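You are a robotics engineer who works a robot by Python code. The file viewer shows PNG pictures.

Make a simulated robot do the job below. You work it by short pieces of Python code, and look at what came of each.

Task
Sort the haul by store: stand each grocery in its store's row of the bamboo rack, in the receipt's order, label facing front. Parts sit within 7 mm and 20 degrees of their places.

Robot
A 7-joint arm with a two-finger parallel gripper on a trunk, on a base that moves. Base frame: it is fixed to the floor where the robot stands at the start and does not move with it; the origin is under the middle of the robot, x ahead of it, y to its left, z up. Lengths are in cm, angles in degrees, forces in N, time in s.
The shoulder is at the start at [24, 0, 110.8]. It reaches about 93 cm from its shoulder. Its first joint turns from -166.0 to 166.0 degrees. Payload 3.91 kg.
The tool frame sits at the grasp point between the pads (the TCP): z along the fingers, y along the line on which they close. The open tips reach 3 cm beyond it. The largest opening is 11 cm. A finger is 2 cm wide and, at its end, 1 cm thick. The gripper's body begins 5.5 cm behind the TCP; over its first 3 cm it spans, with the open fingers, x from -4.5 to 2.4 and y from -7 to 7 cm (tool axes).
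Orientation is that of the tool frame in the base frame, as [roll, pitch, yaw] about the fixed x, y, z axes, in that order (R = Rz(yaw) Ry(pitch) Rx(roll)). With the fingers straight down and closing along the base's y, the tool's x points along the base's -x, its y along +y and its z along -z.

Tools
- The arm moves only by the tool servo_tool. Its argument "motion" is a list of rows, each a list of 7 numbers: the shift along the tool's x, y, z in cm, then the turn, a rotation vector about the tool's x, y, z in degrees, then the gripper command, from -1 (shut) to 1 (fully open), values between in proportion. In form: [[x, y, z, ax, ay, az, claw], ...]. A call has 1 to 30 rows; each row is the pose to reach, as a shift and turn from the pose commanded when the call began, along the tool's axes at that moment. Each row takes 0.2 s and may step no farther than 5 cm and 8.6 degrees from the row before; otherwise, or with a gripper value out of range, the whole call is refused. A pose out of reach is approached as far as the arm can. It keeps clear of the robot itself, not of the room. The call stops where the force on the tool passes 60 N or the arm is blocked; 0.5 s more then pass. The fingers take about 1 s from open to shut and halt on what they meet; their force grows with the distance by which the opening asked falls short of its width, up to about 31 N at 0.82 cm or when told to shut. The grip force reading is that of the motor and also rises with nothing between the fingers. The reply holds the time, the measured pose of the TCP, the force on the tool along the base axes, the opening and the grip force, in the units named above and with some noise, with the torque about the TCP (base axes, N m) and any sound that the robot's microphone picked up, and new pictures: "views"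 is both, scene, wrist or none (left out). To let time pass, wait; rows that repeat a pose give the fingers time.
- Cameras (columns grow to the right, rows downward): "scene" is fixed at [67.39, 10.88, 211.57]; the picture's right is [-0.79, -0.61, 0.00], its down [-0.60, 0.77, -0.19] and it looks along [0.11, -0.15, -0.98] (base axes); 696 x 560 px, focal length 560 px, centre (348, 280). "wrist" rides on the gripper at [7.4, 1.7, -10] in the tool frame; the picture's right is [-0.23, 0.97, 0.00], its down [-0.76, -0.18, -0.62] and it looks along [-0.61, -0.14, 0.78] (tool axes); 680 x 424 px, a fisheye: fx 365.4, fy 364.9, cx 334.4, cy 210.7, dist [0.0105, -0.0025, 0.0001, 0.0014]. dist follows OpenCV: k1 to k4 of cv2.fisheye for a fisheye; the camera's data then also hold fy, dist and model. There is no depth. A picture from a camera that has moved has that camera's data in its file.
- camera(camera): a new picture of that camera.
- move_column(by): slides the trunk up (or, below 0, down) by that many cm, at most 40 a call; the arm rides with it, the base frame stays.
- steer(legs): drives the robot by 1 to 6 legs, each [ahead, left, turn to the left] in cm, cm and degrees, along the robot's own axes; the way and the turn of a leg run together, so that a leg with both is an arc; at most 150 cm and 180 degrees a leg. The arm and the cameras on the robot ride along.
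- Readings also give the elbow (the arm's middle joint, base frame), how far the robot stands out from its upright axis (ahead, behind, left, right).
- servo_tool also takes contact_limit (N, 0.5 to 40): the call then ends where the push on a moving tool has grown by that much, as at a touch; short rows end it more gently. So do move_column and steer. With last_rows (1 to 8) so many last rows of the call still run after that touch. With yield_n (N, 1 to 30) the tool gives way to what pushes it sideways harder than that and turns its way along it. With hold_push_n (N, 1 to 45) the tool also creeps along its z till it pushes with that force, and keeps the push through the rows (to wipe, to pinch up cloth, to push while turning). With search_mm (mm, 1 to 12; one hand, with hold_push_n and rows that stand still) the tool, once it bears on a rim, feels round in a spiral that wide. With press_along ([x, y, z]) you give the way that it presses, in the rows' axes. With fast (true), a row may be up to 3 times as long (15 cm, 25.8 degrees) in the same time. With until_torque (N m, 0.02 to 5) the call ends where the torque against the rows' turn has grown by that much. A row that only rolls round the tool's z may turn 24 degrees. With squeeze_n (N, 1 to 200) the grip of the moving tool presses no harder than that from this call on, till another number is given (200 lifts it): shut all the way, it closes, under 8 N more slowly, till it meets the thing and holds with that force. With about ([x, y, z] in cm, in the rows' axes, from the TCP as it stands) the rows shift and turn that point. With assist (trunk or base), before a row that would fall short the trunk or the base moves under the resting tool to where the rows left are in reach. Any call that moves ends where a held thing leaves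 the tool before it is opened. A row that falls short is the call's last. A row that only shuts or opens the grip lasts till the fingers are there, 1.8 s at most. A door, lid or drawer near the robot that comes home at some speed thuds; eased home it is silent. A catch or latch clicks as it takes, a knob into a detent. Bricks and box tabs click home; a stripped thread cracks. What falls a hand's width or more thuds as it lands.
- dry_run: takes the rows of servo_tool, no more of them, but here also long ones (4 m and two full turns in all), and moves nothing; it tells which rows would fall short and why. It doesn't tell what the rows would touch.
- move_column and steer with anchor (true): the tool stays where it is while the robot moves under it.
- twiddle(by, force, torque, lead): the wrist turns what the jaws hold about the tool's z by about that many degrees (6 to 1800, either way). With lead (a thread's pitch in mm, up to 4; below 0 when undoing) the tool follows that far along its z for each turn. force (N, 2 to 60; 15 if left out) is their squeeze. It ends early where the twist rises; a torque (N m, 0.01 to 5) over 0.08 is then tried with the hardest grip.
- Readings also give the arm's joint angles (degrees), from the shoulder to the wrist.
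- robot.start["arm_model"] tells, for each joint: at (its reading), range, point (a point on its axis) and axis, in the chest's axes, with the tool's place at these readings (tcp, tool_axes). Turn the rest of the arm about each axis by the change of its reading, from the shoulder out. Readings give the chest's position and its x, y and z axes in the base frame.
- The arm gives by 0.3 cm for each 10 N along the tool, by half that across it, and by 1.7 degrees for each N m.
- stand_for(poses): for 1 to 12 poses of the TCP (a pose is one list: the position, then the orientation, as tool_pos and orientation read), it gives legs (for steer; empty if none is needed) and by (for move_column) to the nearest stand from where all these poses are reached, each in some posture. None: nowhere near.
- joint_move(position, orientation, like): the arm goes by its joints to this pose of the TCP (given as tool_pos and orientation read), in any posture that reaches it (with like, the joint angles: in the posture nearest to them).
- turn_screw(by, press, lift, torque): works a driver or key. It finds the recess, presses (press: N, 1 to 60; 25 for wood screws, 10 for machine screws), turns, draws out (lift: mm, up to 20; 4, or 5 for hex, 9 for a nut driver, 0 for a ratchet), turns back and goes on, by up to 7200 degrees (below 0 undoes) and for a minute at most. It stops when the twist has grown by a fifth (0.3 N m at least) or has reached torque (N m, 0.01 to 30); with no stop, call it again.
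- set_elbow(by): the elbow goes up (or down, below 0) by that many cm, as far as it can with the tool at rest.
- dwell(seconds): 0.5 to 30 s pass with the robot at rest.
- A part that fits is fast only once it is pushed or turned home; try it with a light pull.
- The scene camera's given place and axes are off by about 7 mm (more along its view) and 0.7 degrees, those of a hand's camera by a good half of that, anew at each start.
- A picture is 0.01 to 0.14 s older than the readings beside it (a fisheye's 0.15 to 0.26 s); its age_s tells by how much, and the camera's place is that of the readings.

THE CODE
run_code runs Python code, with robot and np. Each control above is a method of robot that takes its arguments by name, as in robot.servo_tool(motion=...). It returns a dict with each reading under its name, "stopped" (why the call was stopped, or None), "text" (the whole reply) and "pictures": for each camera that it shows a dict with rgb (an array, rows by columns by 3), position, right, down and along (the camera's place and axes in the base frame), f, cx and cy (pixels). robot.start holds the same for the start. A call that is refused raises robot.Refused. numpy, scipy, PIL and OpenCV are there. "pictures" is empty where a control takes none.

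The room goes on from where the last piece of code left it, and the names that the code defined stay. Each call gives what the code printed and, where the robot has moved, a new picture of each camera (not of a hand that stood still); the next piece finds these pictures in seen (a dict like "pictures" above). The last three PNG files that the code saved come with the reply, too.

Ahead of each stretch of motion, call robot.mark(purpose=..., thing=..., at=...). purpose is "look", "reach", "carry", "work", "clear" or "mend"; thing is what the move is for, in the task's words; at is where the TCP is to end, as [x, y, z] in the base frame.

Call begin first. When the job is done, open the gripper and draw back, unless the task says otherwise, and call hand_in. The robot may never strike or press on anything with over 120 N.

Request:
begin()

```text
The code runs in /workdir/runs/start0.
t: 0.0
tool_pos: [30.03, -46.67, 109.17]
orientation: [-180.0, 0.1, -180.0]
contact_force: [0.5, 0.4, 0.5]
torque: [-0.01, 0.03, -0.01]
grip_width: 10.99
grip_force: 0.0
joint angles: [27.8, 109.2, 77.0, 102.2, 68.2, 97.9, 46.3]
elbow: [51.96, -18.86, 123.6]
trunk travel left (down, up): [-62.3, 5.9]
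robot x, y, heading: [0.45, 0.05, 0.2]
stands out: [59.6, 34.0, 34.0, 53.7]
chest position: [14.0, 0.08, 110.85]
chest axes: [[1.0, 0.0, 0.0], [0.0, 1.0, 0.0], [0.0, 0.0, 1.0]]
at 0 s; pictures: scene, wrist
```

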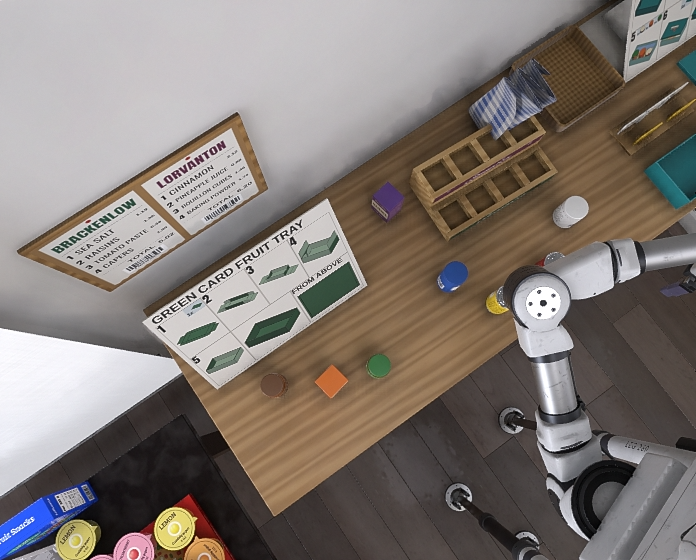

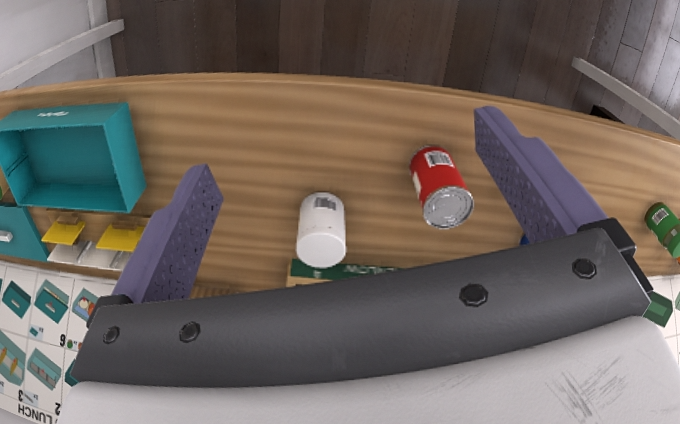

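```python
from PIL import Image
import cv2
s=robot.start
print({k:v for k,v in s.items() if k not in('pictures',)})
for k,p in s['pictures'].items():
    print(k,{a:b for a,b in p.items() if a!='rgb'})
def crop(p,box,sc,name):
    im=Image.fromarray(np.array(p['rgb']).astype(np.uint8)).crop(box)
    im=im.resize((int(im.width*sc),int(im.height*sc)),Image.LANCZOS); im.save(name)
S=s['pictures']['scene']
crop(S,(10,100,280,300),4.5,'a.png')
crop(S,(360,50,620,330),4.5,'b.png')
crop(S,(230,300,430,440),5,'c.png')
```

```text
{'stopped': None, 'text': 't: 0.0\ntool_pos: [30.03, -46.67, 109.17]\norientation: [-180.0, 0.1, -180.0]\ncontact_force: [0.5, 0.4, 0.5]\ntorque: [-0.01, 0.03, -0.01]\ngrip_width: 10.99\ngrip_force: 0.0\njoint angles: [27.8, 109.2, 77.0, 102.2, 68.2, 97.9, 46.3]\nelbow: [51.96, -18.86, 123.6]\ntrunk travel left (down, up): [-62.3, 5.9]\nrobot x, y, heading: [0.45, 0.05, 0.2]\nstands out: [59.6, 34.0, 34.0, 53.7]\nchest position: [14.0, 0.08, 110.85]\nchest axes: [[1.0, 0.0, 0.0], [0.0, 1.0, 0.0], [0.0, 0.0, 1.0]]', 't': 0.0, 'tool_pos': [30.03, -46.67, 109.17], 'orientation': [-180.0, 0.1, -180.0], 'contact_force': [0.5, 0.4, 0.5], 'torque': [-0.01, 0.03, -0.01], 'grip_width': 10.99, 'grip_force': 0.0, 'joint angles': [27.8, 109.2, 77.0, 102.2, 68.2, 97.9, 46.3], 'elbow': [51.96, -18.86, 123.6], 'trunk travel left (down, up)': [-62.3, 5.9], 'robot x, y, heading': [0.45, 0.05, 0.2], 'stands out': [59.6, 34.0, 34.0, 53.7], 'chest position': [14.0, 0.08, 110.85], 'chest axes': [[1.0, 0.0, 0.0], [0.0, 1.0, 0.0], [0.0, 0.0, 1.0]], 'arm_model': {'at': [27.82, 109.23, 77.02, 102.19, 68.24, 97.9, 46.29], 'range': [[-164.0, 164.0], [-66.0, 124.0], [-147.0, 147.0], [2.0, 147.0], [-164.0, 164.0], [-115.0, 115.0], [-172.0, 172.0]], 'point': [[10.0, 0.0, 10.0], [10.0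, 0.0, 0.0], [19.02, -4.76, 3.56], [38.23, -18.78, 12.6], [32.83, -29.16, 15.48], [16.06, -46.68, 18.86], [16.06, -46.68, 11.86]], 'axis': [[0.0, 0.0, -1.0], [-0.4668, -0.8844, 0.0], [0.835, -0.4407, 0.3293], [0.179, -0.3484, -0.9201], [-0.6849, -0.7155, 0.1377], [0.7224, -0.6915, -0.0004], [-0.0006, 0.0001, -1.0]], 'slides': [False, False, False, False, False, False, False], 'tcp': [16.05, -46.68, -1.64], 'tool_axes': [[-1.0, 0.0007, 0.0006], [0.0007, 1.0, 0.0001], [-0.0006, 0.0001, -1.0]]}}
scene {'position': array([ 67.39,  10.88, 211.57]), 'right': array([-0.7885, -0.615 ,  0.    ]), 'down': array([-0.6043,  0.7749, -0.1855]), 'along': array([ 0.1141, -0.1463, -0.9826]), 'f': 559.7, 'cx': 348.0, 'cy': 280.0, 'age_s': 0.032}
wrist {'position': array([ 22.72, -44.87, 119.26]), 'right': array([ 2.278e-01,  9.737e-01, -1.000e-04]), 'down': array([ 0.7621, -0.1782,  0.6224]), 'along': array([ 0.606 , -0.1417, -0.7827]), 'f': 365.4, 'cx': 334.4, 'cy': 210.7, 'fy': 364.9, 'dist': array([ 0.0105, -0.0025,  0.0001,  0.0014]), 'model': 'fisheye', 'age_s': 0.197}
at 0 s; pictures: a.png, b.png, c.png
```

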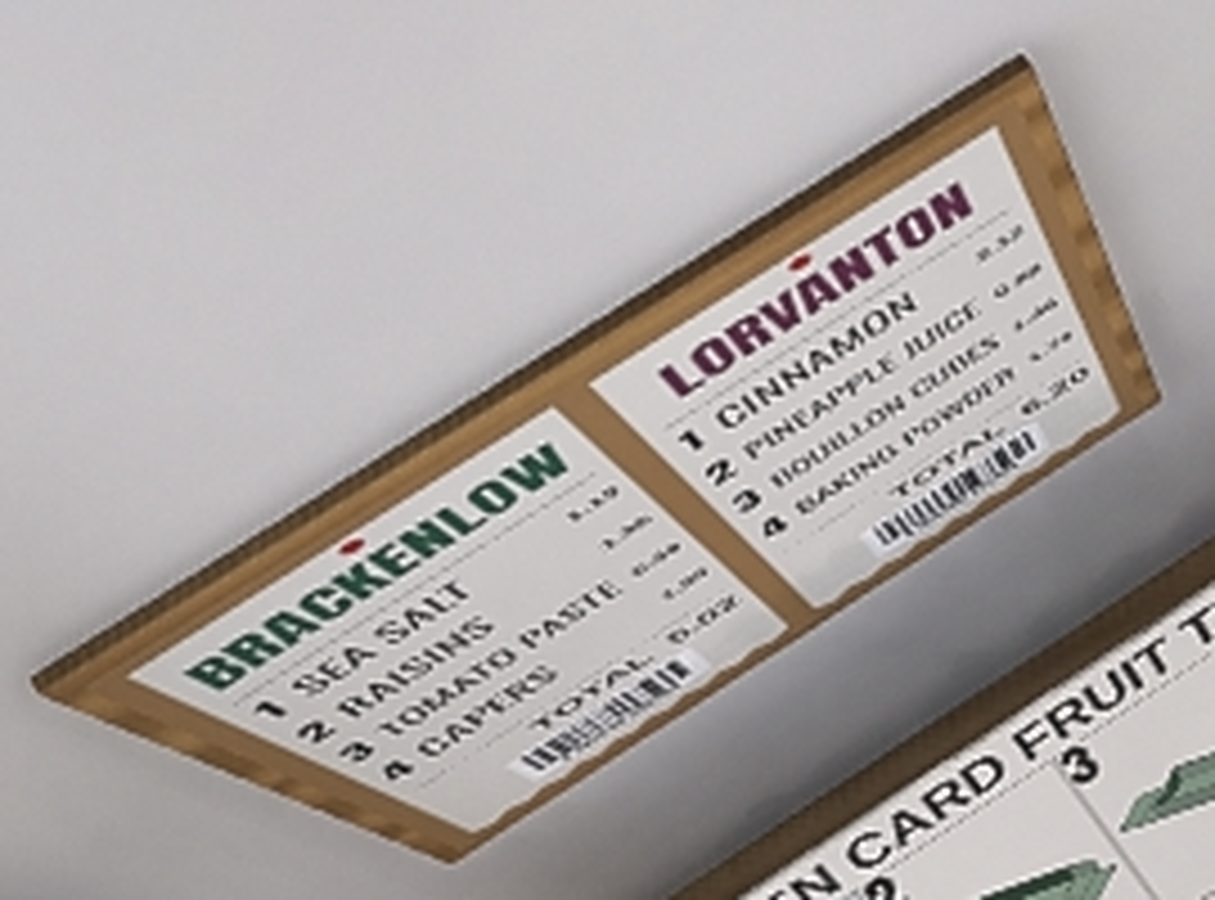

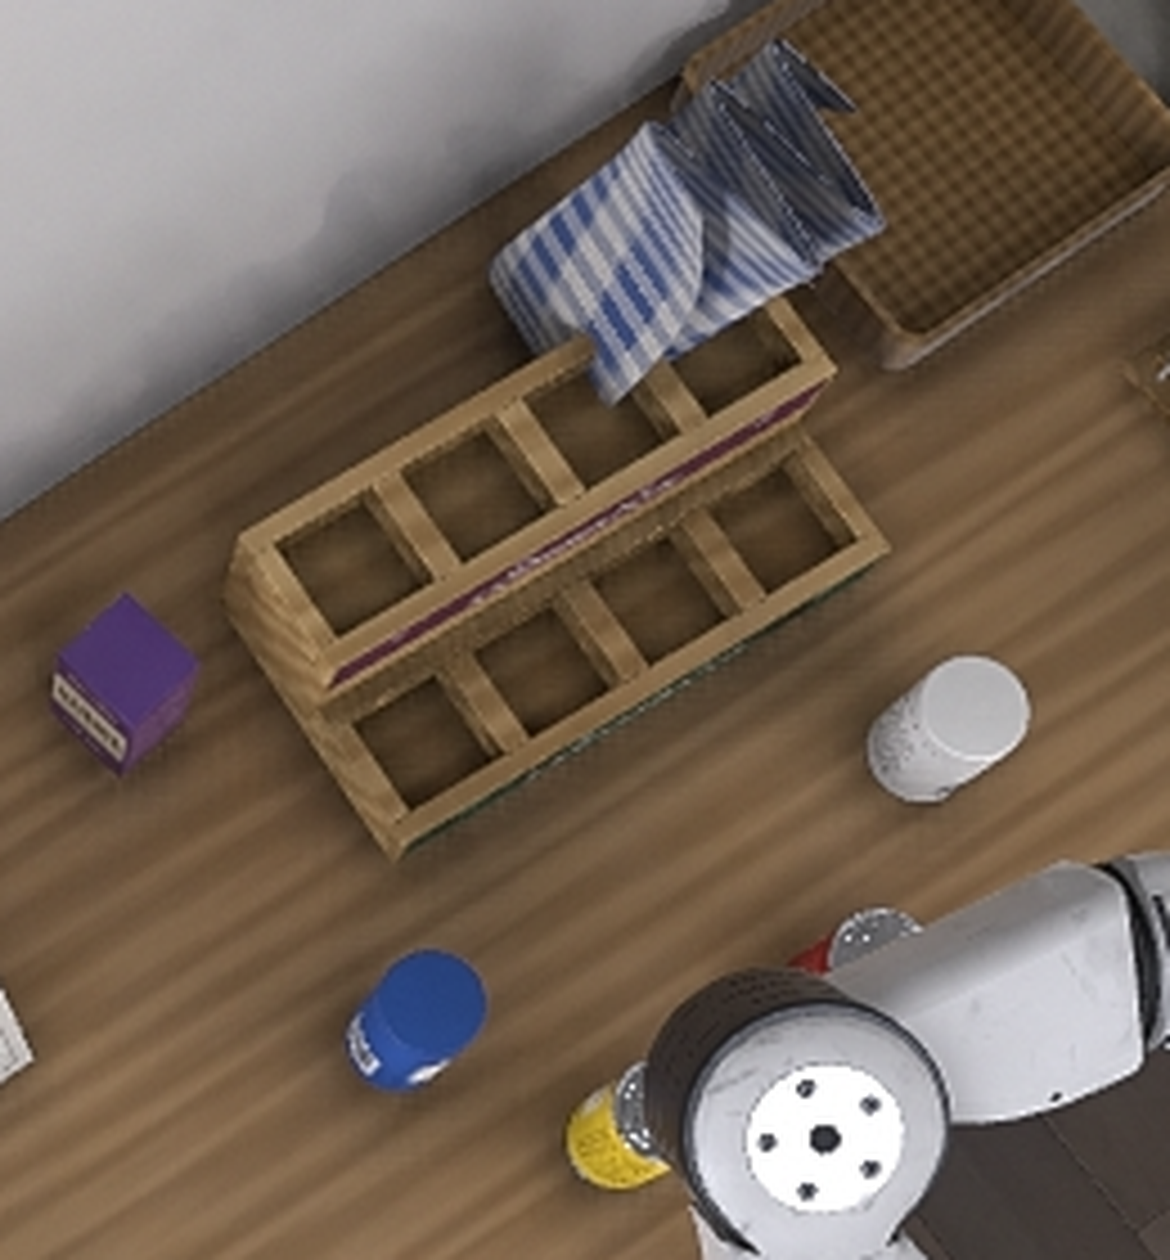

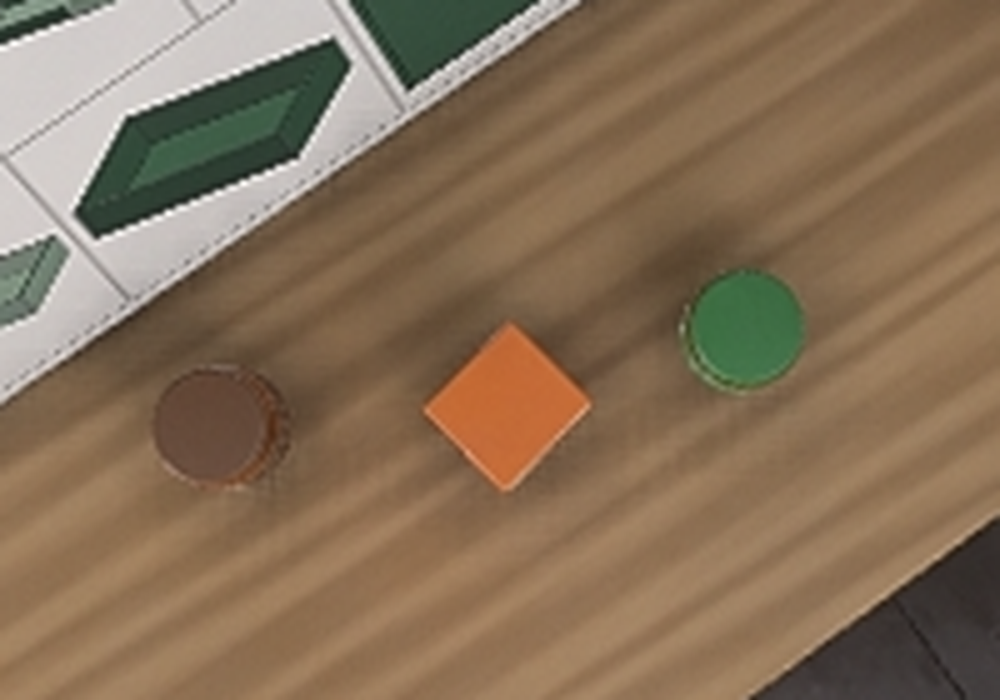

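```python
from scipy.spatial.transform import Rotation as Rot
def ray(p,u,v):
    if p.get('model')=='fisheye':
        x=(u-p['cx'])/p['f']; y=(v-p['cy'])/p['fy']
        td=np.hypot(x,y); th=td; k=p['dist']
        for _ in range(20):
            th=td/(1+k[0]*th**2+k[1]*th**4+k[2]*th**6+k[3]*th**8)
        sc=np.sin(th)/max(td,1e-9)
        d=np.array([x*sc,y*sc,np.cos(th)])
    else:
        d=np.array([(u-p['cx'])/p['f'],(v-p['cy'])/p['f'],1.0])
    d=d[0]*np.array(p['right'])+d[1]*np.array(p['down'])+d[2]*np.array(p['along'])
    return np.array(p['position'],float),d/np.linalg.norm(d)
def proj(p,X):
    X=np.atleast_2d(np.array(X,float))-np.array(p['position'])
    x=X@np.array(p['right']);y=X@np.array(p['down']);z=X@np.array(p['along'])
    if p.get('model')=='fisheye':
        r=np.hypot(x,y); th=np.arctan2(r,z);k=p['dist']
        td=th*(1+k[0]*th**2+k[1]*th**4+k[2]*th**6+k[3]*th**8)
        sc=td/np.maximum(r,1e-9)
        return np.stack([p['cx']+p['f']*x*sc,p['cy']+p['fy']*y*sc],-1)
    return np.stack([p['cx']+p['f']*x/z,p['cy']+p['f']*y/z],-1)
def atz(p,u,v,z):
    o,d=ray(p,u,v); return o+d*(z-o[2])/d[2]
def tri(obs):
    A=np.zeros((3,3));b=np.zeros(3);rs=[]
    for p,u,v in obs:
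        o,d=ray(p,u,v);M=np.eye(3)-np.outer(d,d);A+=M;b+=M@o;rs.append((o,M))
    X=np.linalg.solve(A,b)
    return X,[round(float(np.linalg.norm(M@(X-o))),2) for o,M in rs]
np.set_printoptions(precision=2,suppress=True)
W0=s['pictures']['wrist']; S0=S
print('white top',tri([(S,360+975/4.5,50+710/4.5),(W0,321,247)]))
print('red top',tri([(S,360+880/4.5,50+953/4.5),(W0,448,207)]))
crop(W0,(270,120,500,300),5,'a.png')
crop(S,(440,40,600,190),7,'b.png')
crop(W0,(600,170,680,290),6,'c.png')
```

```text
white top (array([ 50.8 , -52.87,  89.11]), [0.17, 0.17])
red top (array([ 47.59, -38.64,  90.16]), [0.17, 0.17])
at 0 s; pictures: a.png, b.png, c.png
```

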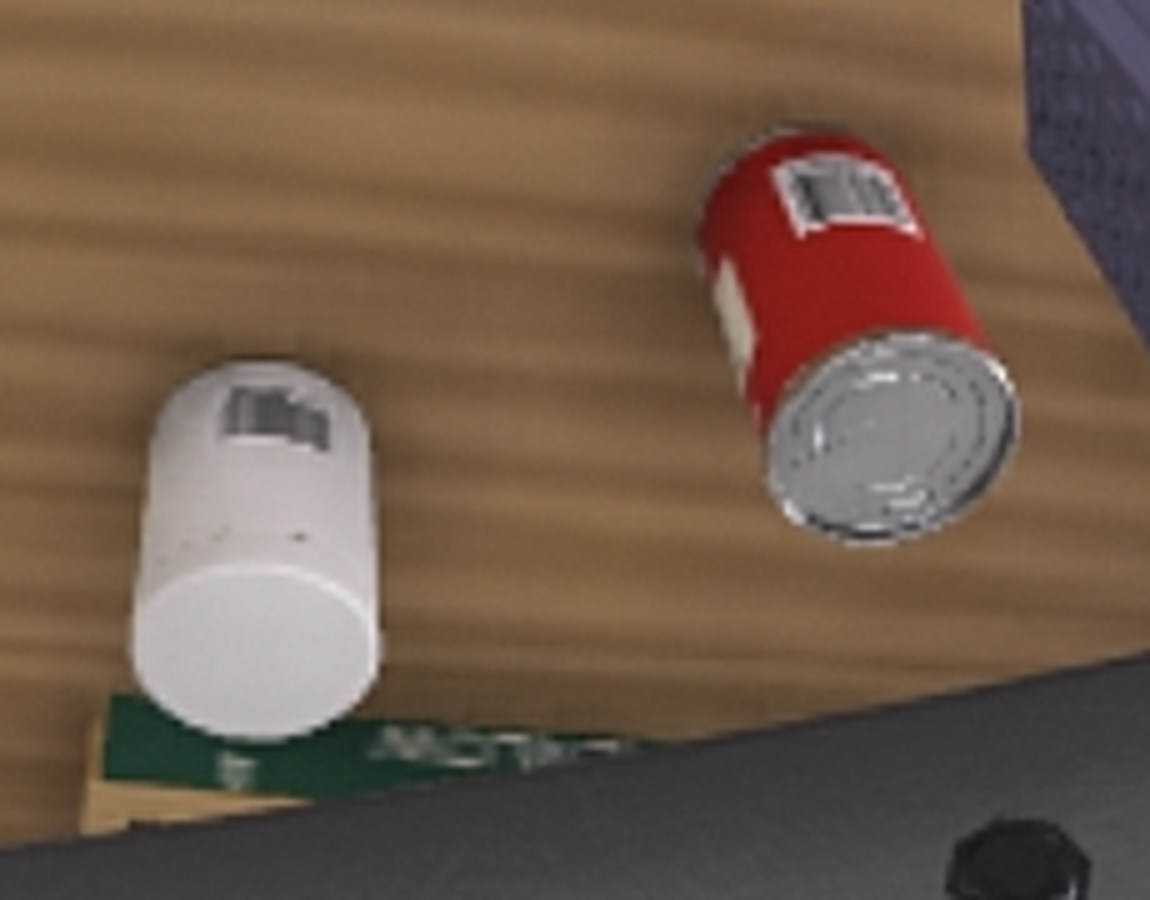

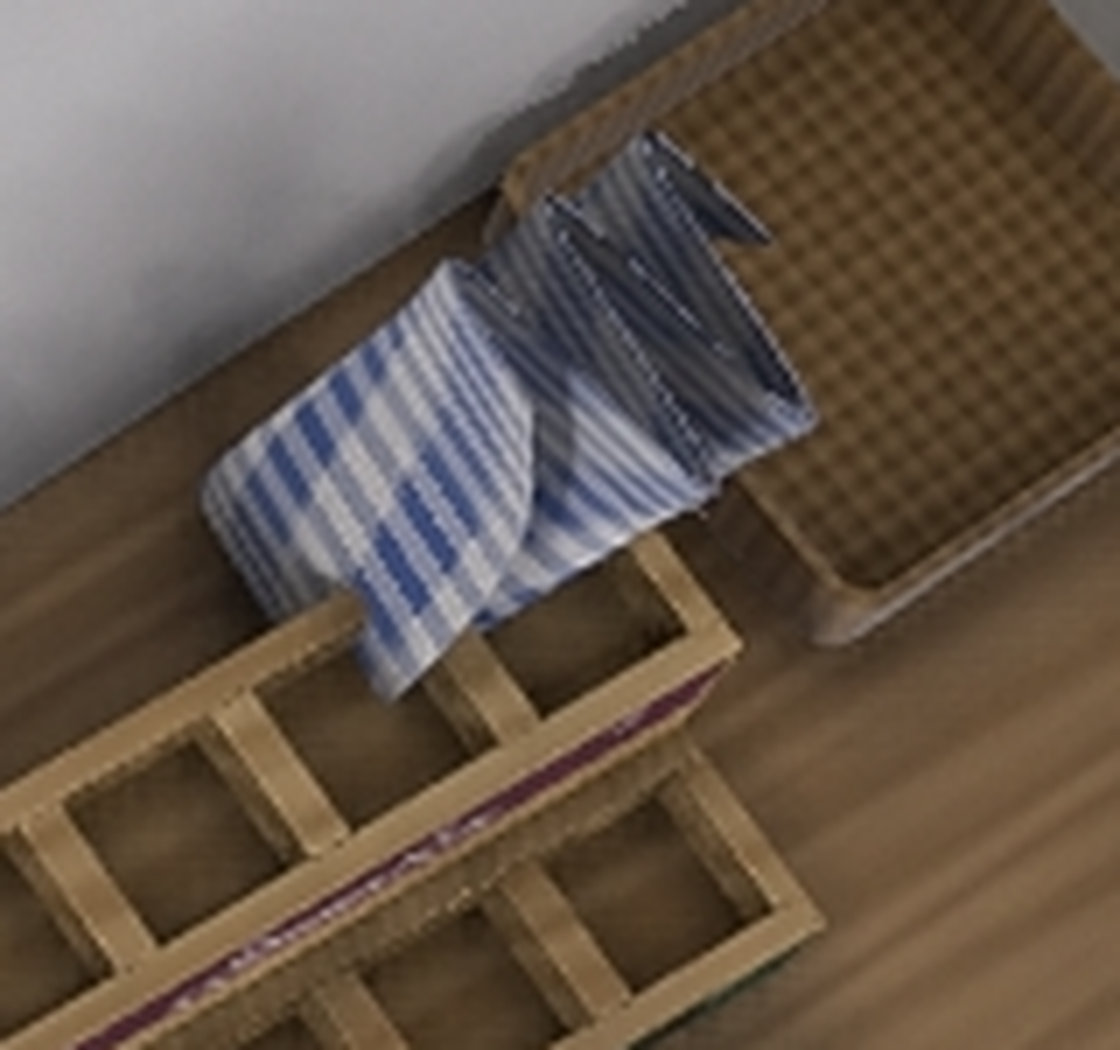

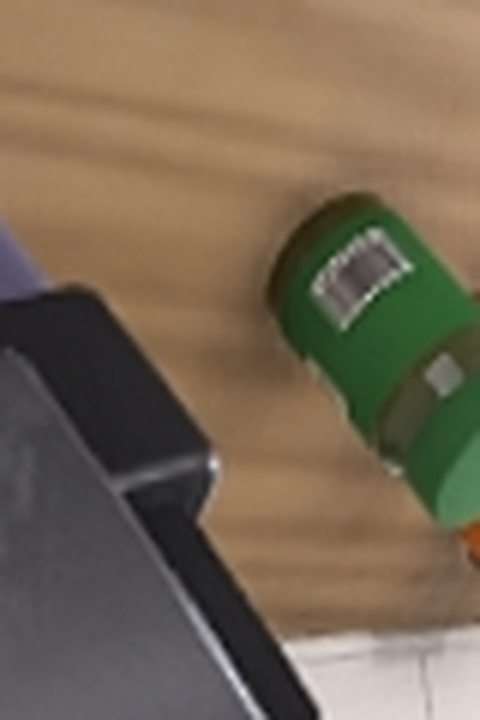

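```python
def snap(cam,n=6):
    ps=[robot.camera(camera=cam)['pictures'][cam] for _ in range(n)]
    p=dict(ps[-1]); p['rgb']=np.mean([q['rgb'].astype(float) for q in ps],0)
    for k in('position','right','down','along'): p[k]=np.mean([q[k] for q in ps],0)
    return p
r=robot.camera(camera='scene'); print(r['text'])
S0=snap('scene');W0=snap('wrist')
r=robot.camera(camera='wrist'); print(r['text'])
# white cylinder
c=np.array([50.8,-52.87,89.11])
a=atz(W0,270+135/5,120+650/5,89.11);b=atz(W0,270+380/5,120+650/5,89.11);print(a,b,np.linalg.norm(a-b))
for z in (78,79,80,81,82):
    q=atz(W0,322.4,191.6,z);print(z,q,np.linalg.norm(q[:2]-c[:2]))
for z in (80,):
    for uv in [(275,515),(500,350),(696,210)]: print('edge S',atz(S0,*uv,z))
    for uv in [(0,93),(240,73),(460,90),(680,143)]: print('edge W',atz(W0,*uv,z))
    for uv in [(360,166),(510,67),(165,335)]: print('back edge S',atz(S0,*uv,z))
crop(S0,(400,100,570,250),7,'a.png')
crop(S0,(460,50,570,150),10,'b.png')
```

```text
taken
taken
[ 50.76 -55.89  89.11] [ 52.04 -50.35  89.11] 5.6893738112219525
78 [ 50.99 -53.19  78.  ] 0.36939553077179066
79 [ 50.3  -52.99  79.  ] 0.5115482126669904
80 [ 49.62 -52.79  80.  ] 1.1861364391383167
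81 [ 48.93 -52.58  81.  ] 1.8900178023661518
82 [ 48.25 -52.38  82.  ] 2.599504663760106
edge S [62.83 43.05 80.  ]
edge S [ 44.42 -17.43  80.  ]
edge S [ 26.17 -74.91  80.  ]
edge W [ 20.34 -94.85  80.  ]
edge W [ 31.6  -57.75  80.  ]
edge W [ 39.05 -33.79  80.  ]
edge W [52.18  7.03 80.  ]
back edge S [ 98.06 -33.31  80.  ]
back edge S [ 84.1  -78.45  80.  ]
back edge S [108.47  28.09  80.  ]
at 0 s; pictures: a.png, b.png
```

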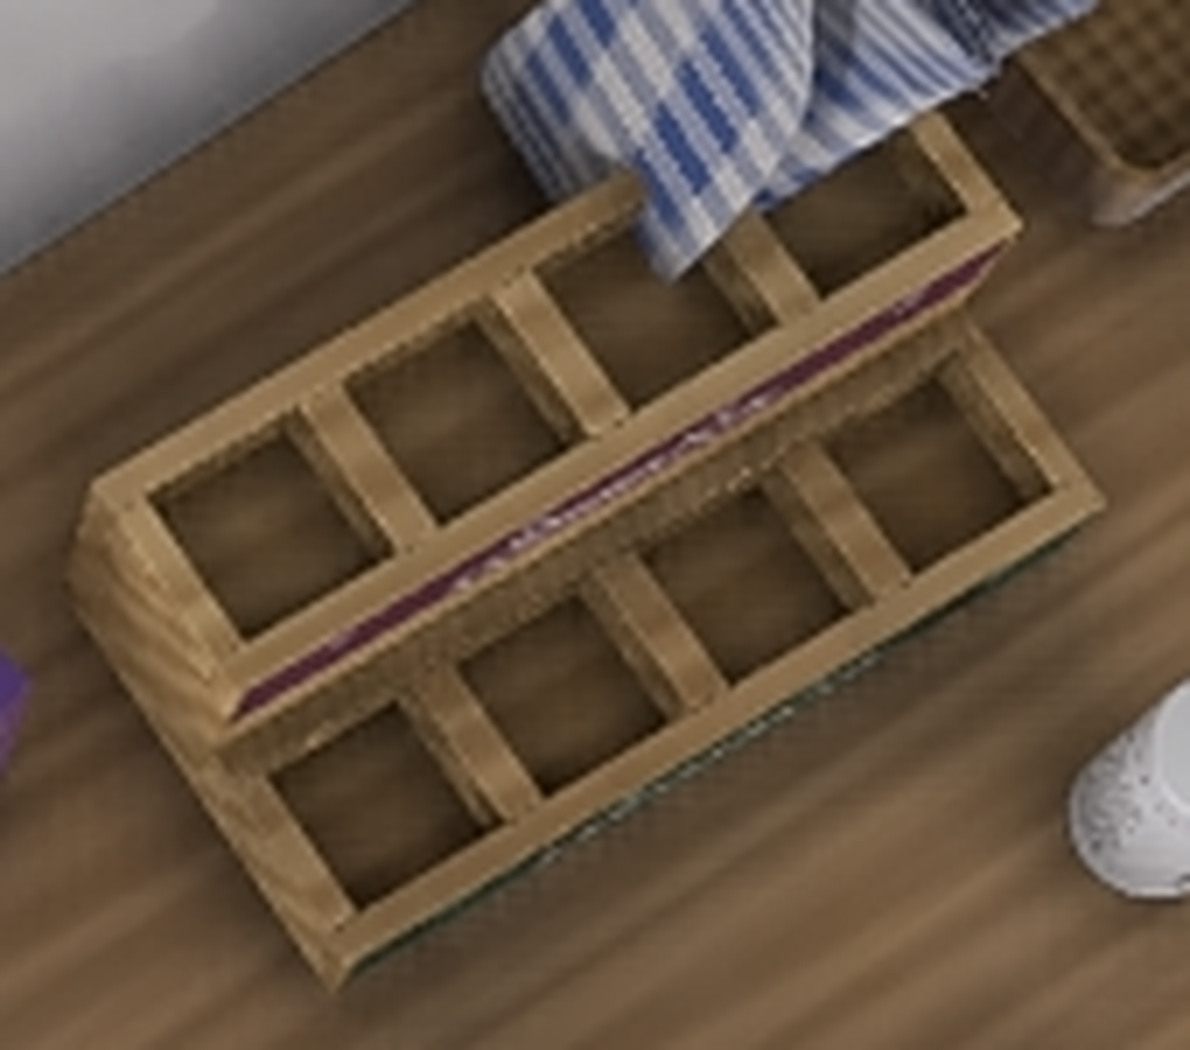

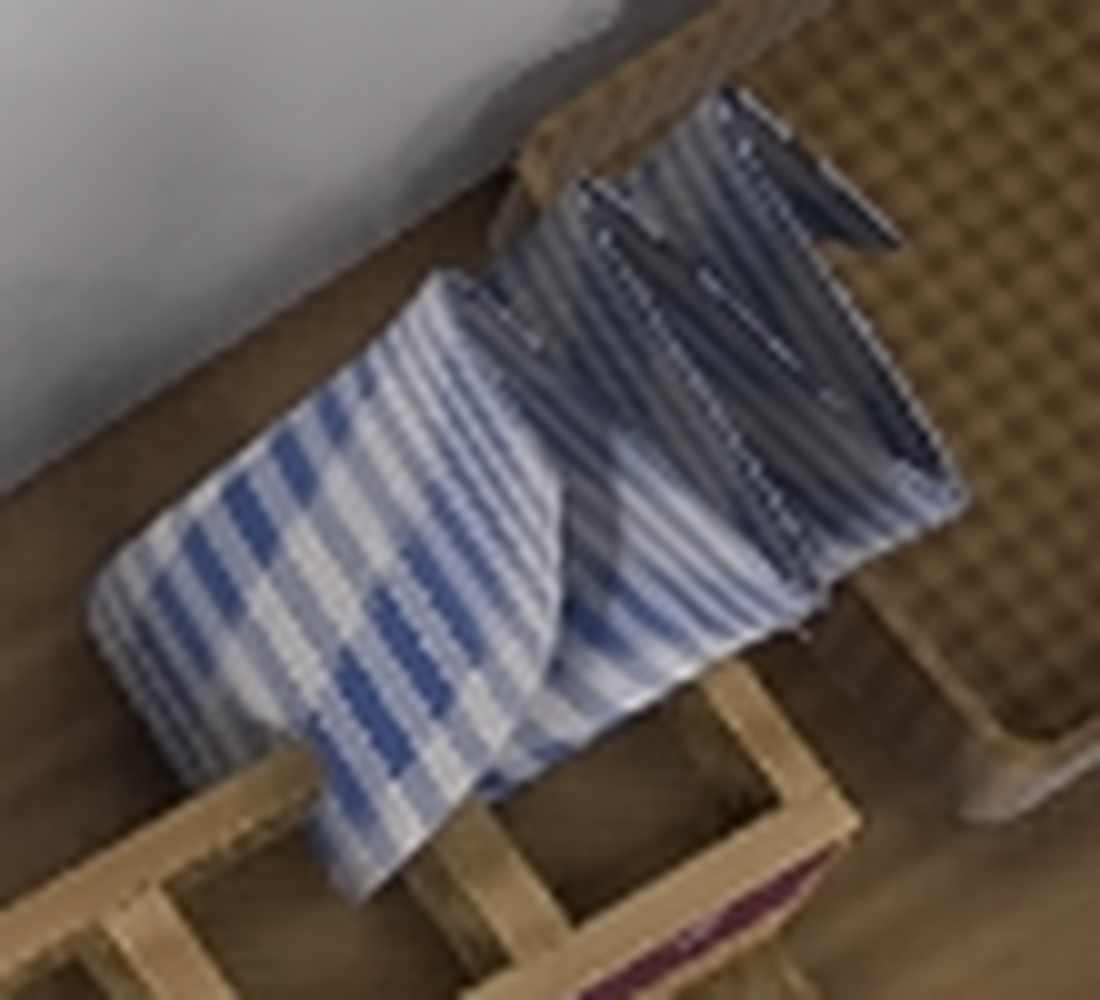

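```python
tops={'brown':(230+211/5,300+426/5),'orange':(230+508/5,300+405/5),'green':(230+746/5,300+328/5),'purple':(360+128/4.5,50+662/4.5),'blue':(360+432/4.5,50+1001/4.5),'white':(360+975/4.5,50+710/4.5),'red':(360+880/4.5,50+958/4.5),'yellow':(360+667/4.5,50+1108/4.5)}
for k,uv in tops.items(): print(k,atz(S0,*uv,89.3))
def sp(x,y): return (400+x/7-0.5,100+y/7-0.5)
for n,uv,z in [('lowFL',sp(345,965),84.5),('lowFR',sp(1105,502),84.5),('upFL',sp(240,692),91),('upFR',sp(1022,228),91),('upBL',sp(97,482),91)]:
    print(n,atz(S0,*uv,z))
def unwrap(p,c,r,z0,z1,ppd=3,ppc=40):
    az=np.radians(np.arange(0,360*ppd)/ppd); zs=np.linspace(z1,z0,int((z1-z0)*ppc))
    A,Z=np.meshgrid(az,zs)
    P=np.stack([c[0]+r*np.cos(A),c[1]+r*np.sin(A),Z],-1)
    uv=proj(p,P.reshape(-1,3)).reshape(*A.shape,2).astype(np.float32)
    im=cv2.remap(np.array(p['rgb'],np.float32),uv[...,0],uv[...,1],cv2.INTER_CUBIC)
    V=np.array(p['position'])-P
    vis=(V[...,0]*np.cos(A)+V[...,1]*np.sin(A))>0
    im[~vis]=40
    im=np.ascontiguousarray(np.clip(im,0,255).astype(np.uint8))
    for a in range(0,360,30):
        cv2.line(im,(a*ppd,0),(a*ppd,10),(255,255,0),1);cv2.putText(im,str(a),(a*ppd+2,22),0,0.45,(255,255,0),1)
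    return im
ims=[unwrap(S0,atz(S0,tops[k][0]-.5,tops[k][1]-.5,89.3),2.7,80,90,ppc=22) for k in('blue','white','yellow')]
ims+=[unwrap(W0,(51.3,-53.1),2.7,80,90,ppc=22),unwrap(W0,(48.3,-38.5),2.7,80,90,ppc=22)]
Image.fromarray(np.vstack(ims)).save('a.png')
crop(S0,(425,250,515,325),12,'b.png')
```

```text
brown [80.28 20.81 89.3 ]
orange [70.78 12.27 89.3 ]
green [64.7   3.37 89.3 ]
purple [ 86.16 -28.23  89.3 ]
blue [ 63.66 -23.48  89.3 ]
white [ 50.8  -52.58  89.3 ]
red [ 47.39 -38.94  89.3 ]
yellow [ 51.41 -26.23  89.3 ]
lowFL [ 69.77 -30.59  84.5 ]
lowFR [ 58.88 -59.86  84.5 ]
upFL [ 77.66 -33.74  91.  ]
upFR [ 66.82 -62.49  91.  ]
upBL [ 85.57 -36.64  91.  ]
at 0 s; pictures: a.png, b.png
```

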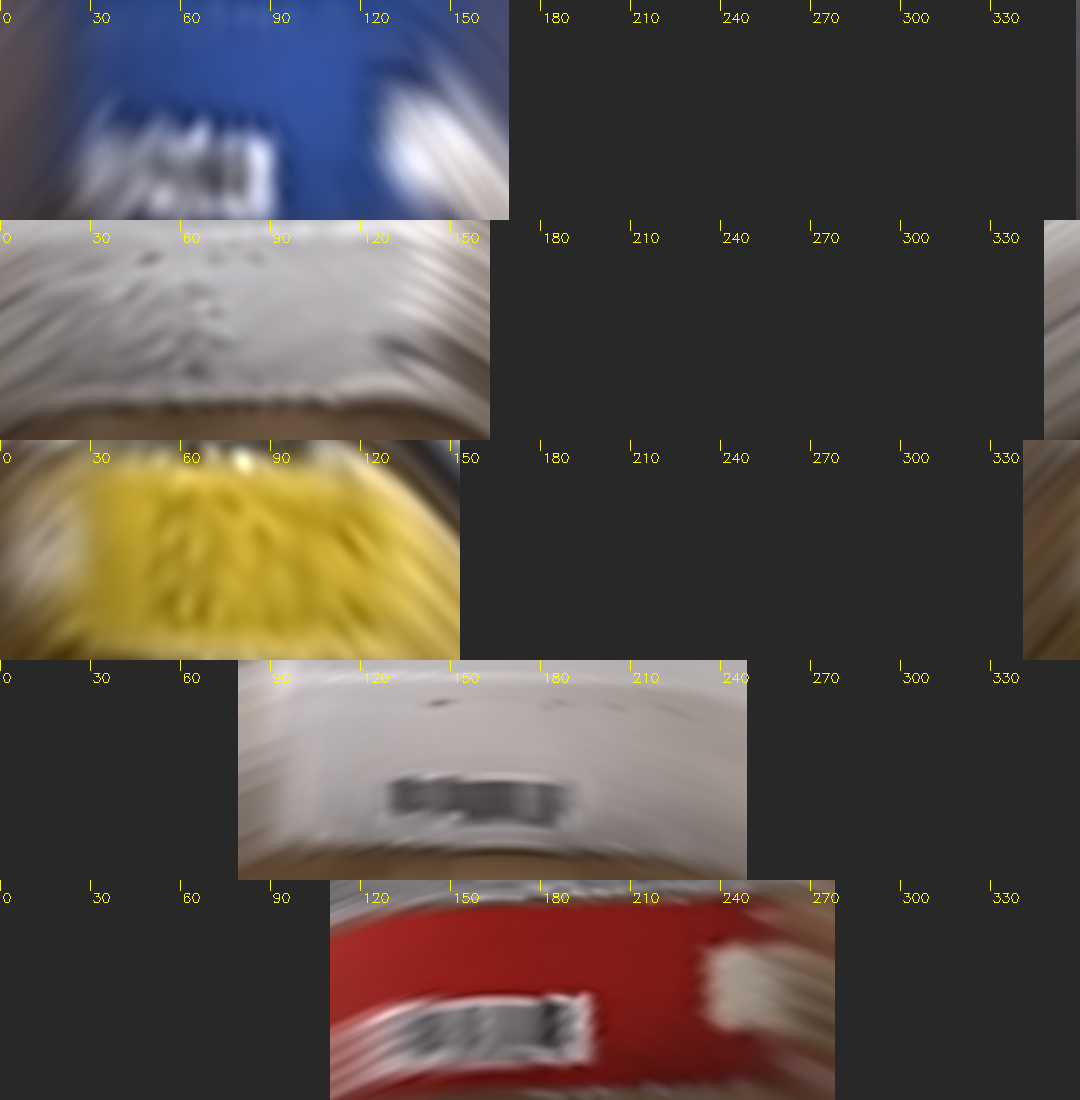

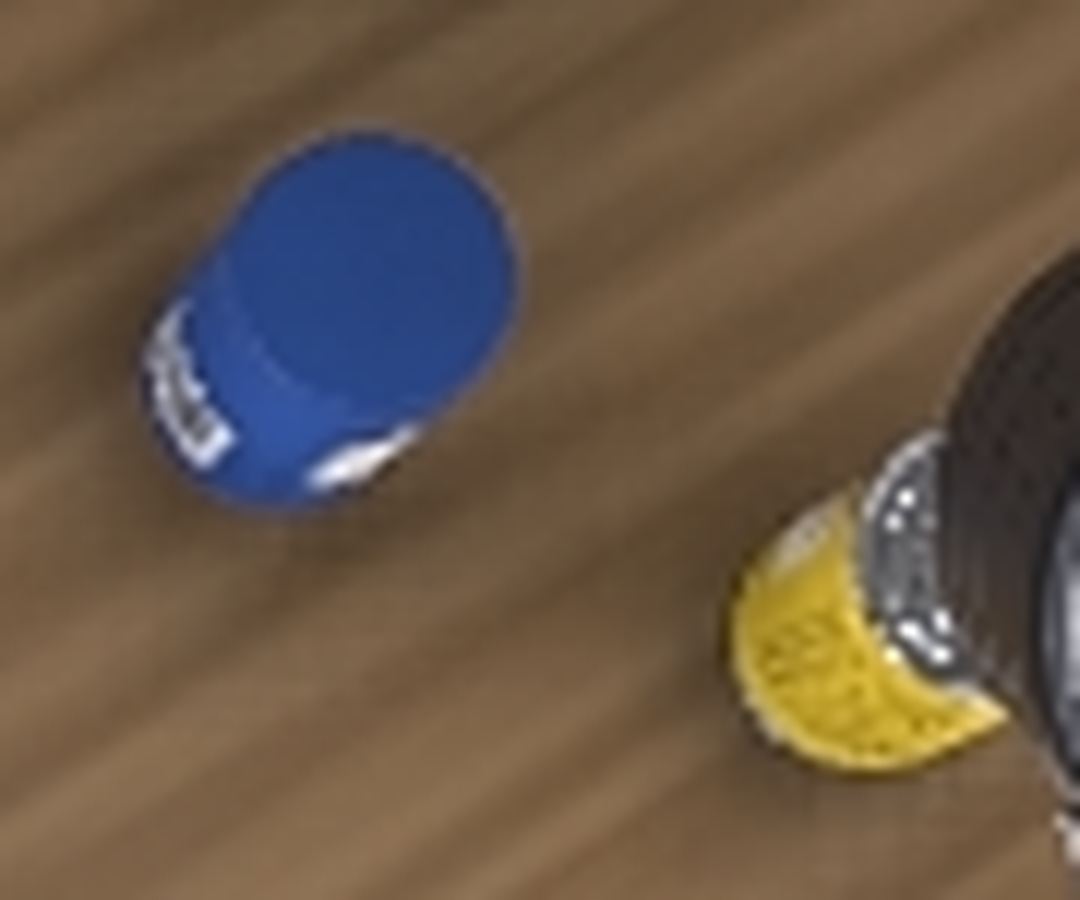

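```python
def ori(phi): return [180.0,0.0,float((phi+180)%360-180)]
poses=[[63.7,-23.5,90]+ori(178),[86.2,-28.2,90]+ori(83),[47.5,-38.7,90]+ori(283),[64.7,3.4,90]+ori(345),[80.3,20.8,90]+ori(180),[51.4,-26.2,90]+ori(338),[72.4,-60.2,105]+ori(160),[80.2,-39.1,105]+ori(160),[64.4,-57.2,92]+ori(160),[80.3,20.8,104]+ori(180),[76,-62,100]+ori(160)]
print(robot.stand_for(poses=poses))
for uv in [(600,70),(680,125),(590,107),(0,55),(120,25),(105,70)]:
    print(uv,[atz(W0,*uv,z) for z in (0,30,70)])
for uv in [(220,388),(367,285),(210,440)]: print(atz(S0,*uv,81),atz(S0,*uv,0))
crop(W0,(0,0,680,424),1.8,'a.png')
crop(S0,(400,330,696,560),4,'b.png')
```

```text
{'stopped': None, 'text': 'legs: [[22.5, -7.5, 0.0]]\nby: -20.0', 'legs': [[22.5, -7.5, 0.0]], 'by': -20.0, 'pictures': {}}
(600, 70) [array([70.65, 49.44,  0.  ]), array([58.6 , 25.71, 30.  ]), array([42.52, -5.92, 70.  ])]
(680, 125) [array([101.46, 108.73,   0.  ]), array([81.65, 70.1 , 30.  ]), array([55.24, 18.58, 70.  ])]
(590, 107) [array([86.46, 46.  , -0.  ]), array([70.42, 23.14, 30.  ]), array([49.05, -7.34, 70.  ])]
(0, 55) [array([   0.96, -184.84,    0.  ]), array([   6.44, -149.63,   30.  ]), array([  13.73, -102.69,   70.  ])]
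(120, 25) [array([  17.85, -120.13,    0.  ]), array([  19.07, -101.2 ,   30.  ]), array([ 20.71, -75.96,  70.  ])]
(105, 70) [array([  30.71, -134.08,    0.  ]), array([  28.7 , -111.64,   30.  ]), array([ 26.02, -81.72,  70.  ])]
[90.19 29.33 81.  ] [104.33  40.77   0.  ]
[ 78.26 -10.38  81.  ] [ 85.   -23.57   0.  ]
[84.51 39.48 81.  ] [95.13 57.22  0.  ]
at 0 s; pictures: scene, wrist, a.png, b.png
```

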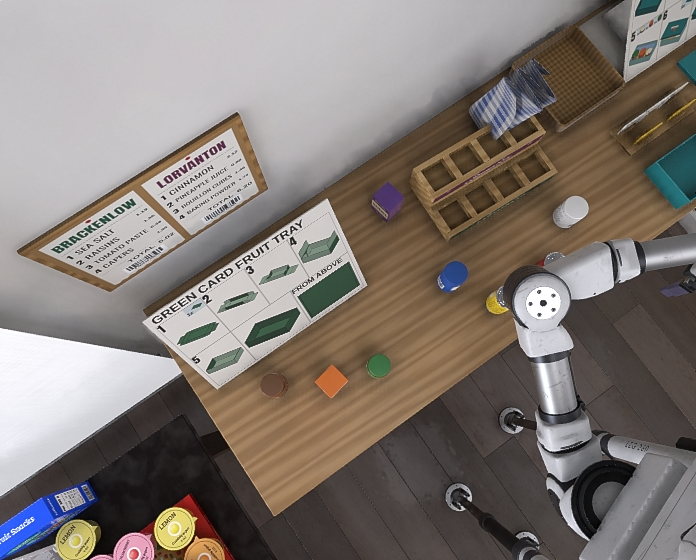

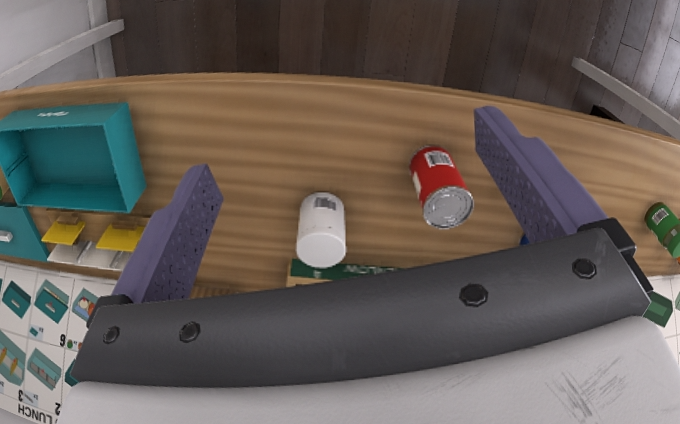

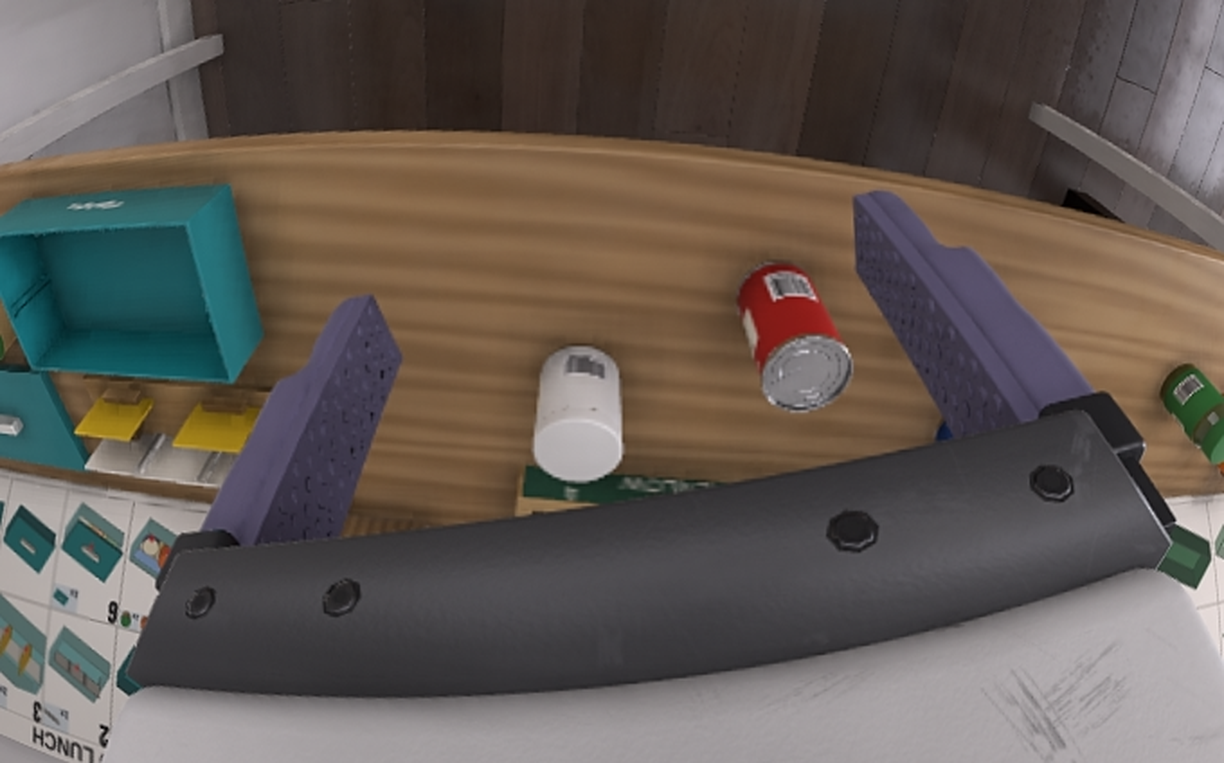

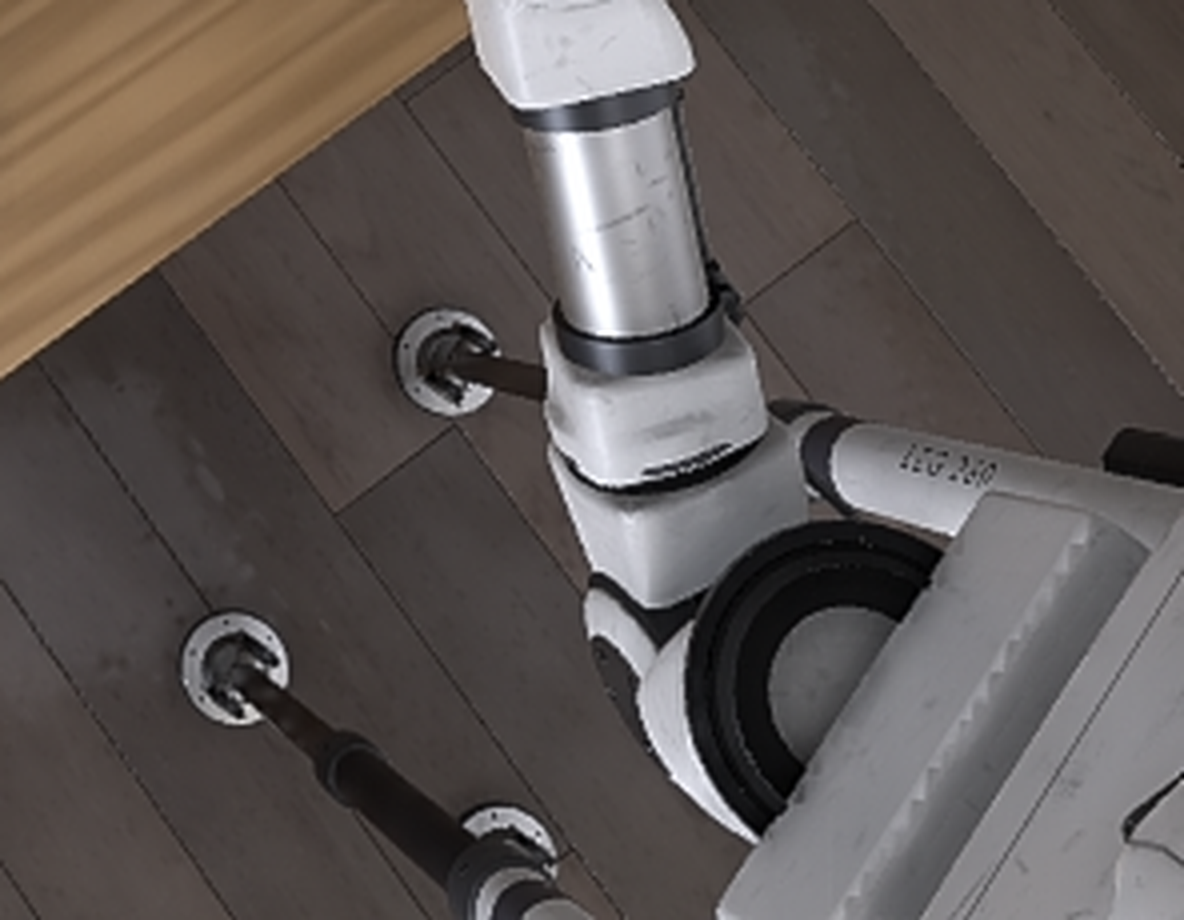

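```python
from scipy.optimize import least_squares
AM=s['arm_model']; q0=np.array(AM['at']); PT=np.array(AM['point']); AX=np.array(AM['axis']); RG=np.array(AM['range'])
def fk(q):
    R=np.eye(3);t=np.zeros(3);pts=[]
    for i in range(7):
        pts.append(R@PT[i]+t)
        Ri=Rot.from_rotvec(AX[i]/np.linalg.norm(AX[i])*np.radians(q[i]-q0[i])).as_matrix()
        t=t+R@(PT[i]-Ri@PT[i]);R=R@Ri
    return R@np.array(AM['tcp'])+t,R@np.array(AM['tool_axes']).T,np.array(pts)
def Rphi(phi): return Rot.from_euler('xyz',[180,0,phi],degrees=True).as_matrix()
def ik(p,R,base,zc,qi):
    Rb=Rot.from_euler('z',base[2],degrees=True).as_matrix(); ch=np.array([base[0],base[1],zc])+Rb@np.array([14,0,0])
    pl=Rb.T@(np.array(p)-ch);Rl=Rb.T@R
    def f(q):
        a,b,_=fk(q);return np.r_[a-pl,Rot.from_matrix(b@Rl.T).as_rotvec()*50,0.002*(q-qi)]
    r=least_squares(f,np.clip(qi,RG[:,0]+1,RG[:,1]-1),bounds=(RG[:,0],RG[:,1]))
    return r.x,np.linalg.norm(r.fun[:6]),Rb@fk(r.x)[2][3]+ch
for P in poses:
    q,e,el=ik(P[:3],Rphi(P[5]),(3,-9,-17),110.8,q0); r=robot.stand_for(poses=[P]); print(P,q.round(0),round(e,2),el.round(0),r.get('legs'),r.get('by'))
```

```text
[63.7, -23.5, 90, 180.0, 0.0, 178.0] [-69.  97.  94. 127.  87.  82. 108.] 0.0 [ 51.  10. 115.] [] 0.0
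[86.2, -28.2, 90, 180.0, 0.0, 83.0] [-28. 124. 147. 113.  98.  26. 172.] 23.18 [ 57. -12. 128.] [[15.0, 0.0, 0.0]] 0.0
[47.5, -38.7, 90, 180.0, 0.0, -77.0] [-40. 101.  95. 140.  86.  78. -39.] 0.0 [ 60.  -5. 117.] [] 0.0
[64.7, 3.4, 90, 180.0, 0.0, -15.0] [ 15.  92. -92. 118. -89.  87. 100.] 0.0 [ 58. -32. 112.] [] 0.0
[80.3, 20.8, 90, 180.0, 0.0, -180.0] [-86.  91.  92.  74.  90.  87. 172.] 4.94 [ 42.  16. 111.] [[0.0, 7.5, 0.0]] 0.0
[51.4, -26.2, 90, 180.0, 0.0, -22.0] [-68. 103.  95. 147.  86.  76. -73.] 0.0 [ 51.   9. 119.] [] 0.0
[72.4, -60.2, 105, 180.0, 0.0, 160.0] [ -4. 103.  86.  60.  81. 100. 126.] 0.0 [ 59. -27. 119.] [[15.0, -15.0, 0.0]] 0.0
[80.2, -39.1, 105, 180.0, 0.0, 160.0] [-33. 101.  81.  77.  82. 101. 138.] 0.0 [ 61. -10. 118.] [[7.5, -15.0, 0.0]] 0.0
[64.4, -57.2, 92, 180.0, 0.0, 160.0] [-14.  95.  93.  89.  85.  87. 109.] 0.0 [ 62. -21. 114.] [[15.0, -7.5, 0.0]] 0.0
[80.3, 20.8, 104, 180.0, 0.0, -180.0] [-85.  96.  77.  72.  90. 103. 172.] 5.69 [ 43.  16. 115.] [[7.5, 0.0, 0.0]] 0.0
[76, -62, 100, 180.0, 0.0, 160.0] [  1.  99.  90.  48.  83.  96. 133.] 0.0 [ 59. -31. 116.] [[22.5, -15.0, 0.0]] 0.0
at 0 s; pictures: scene, wrist
```

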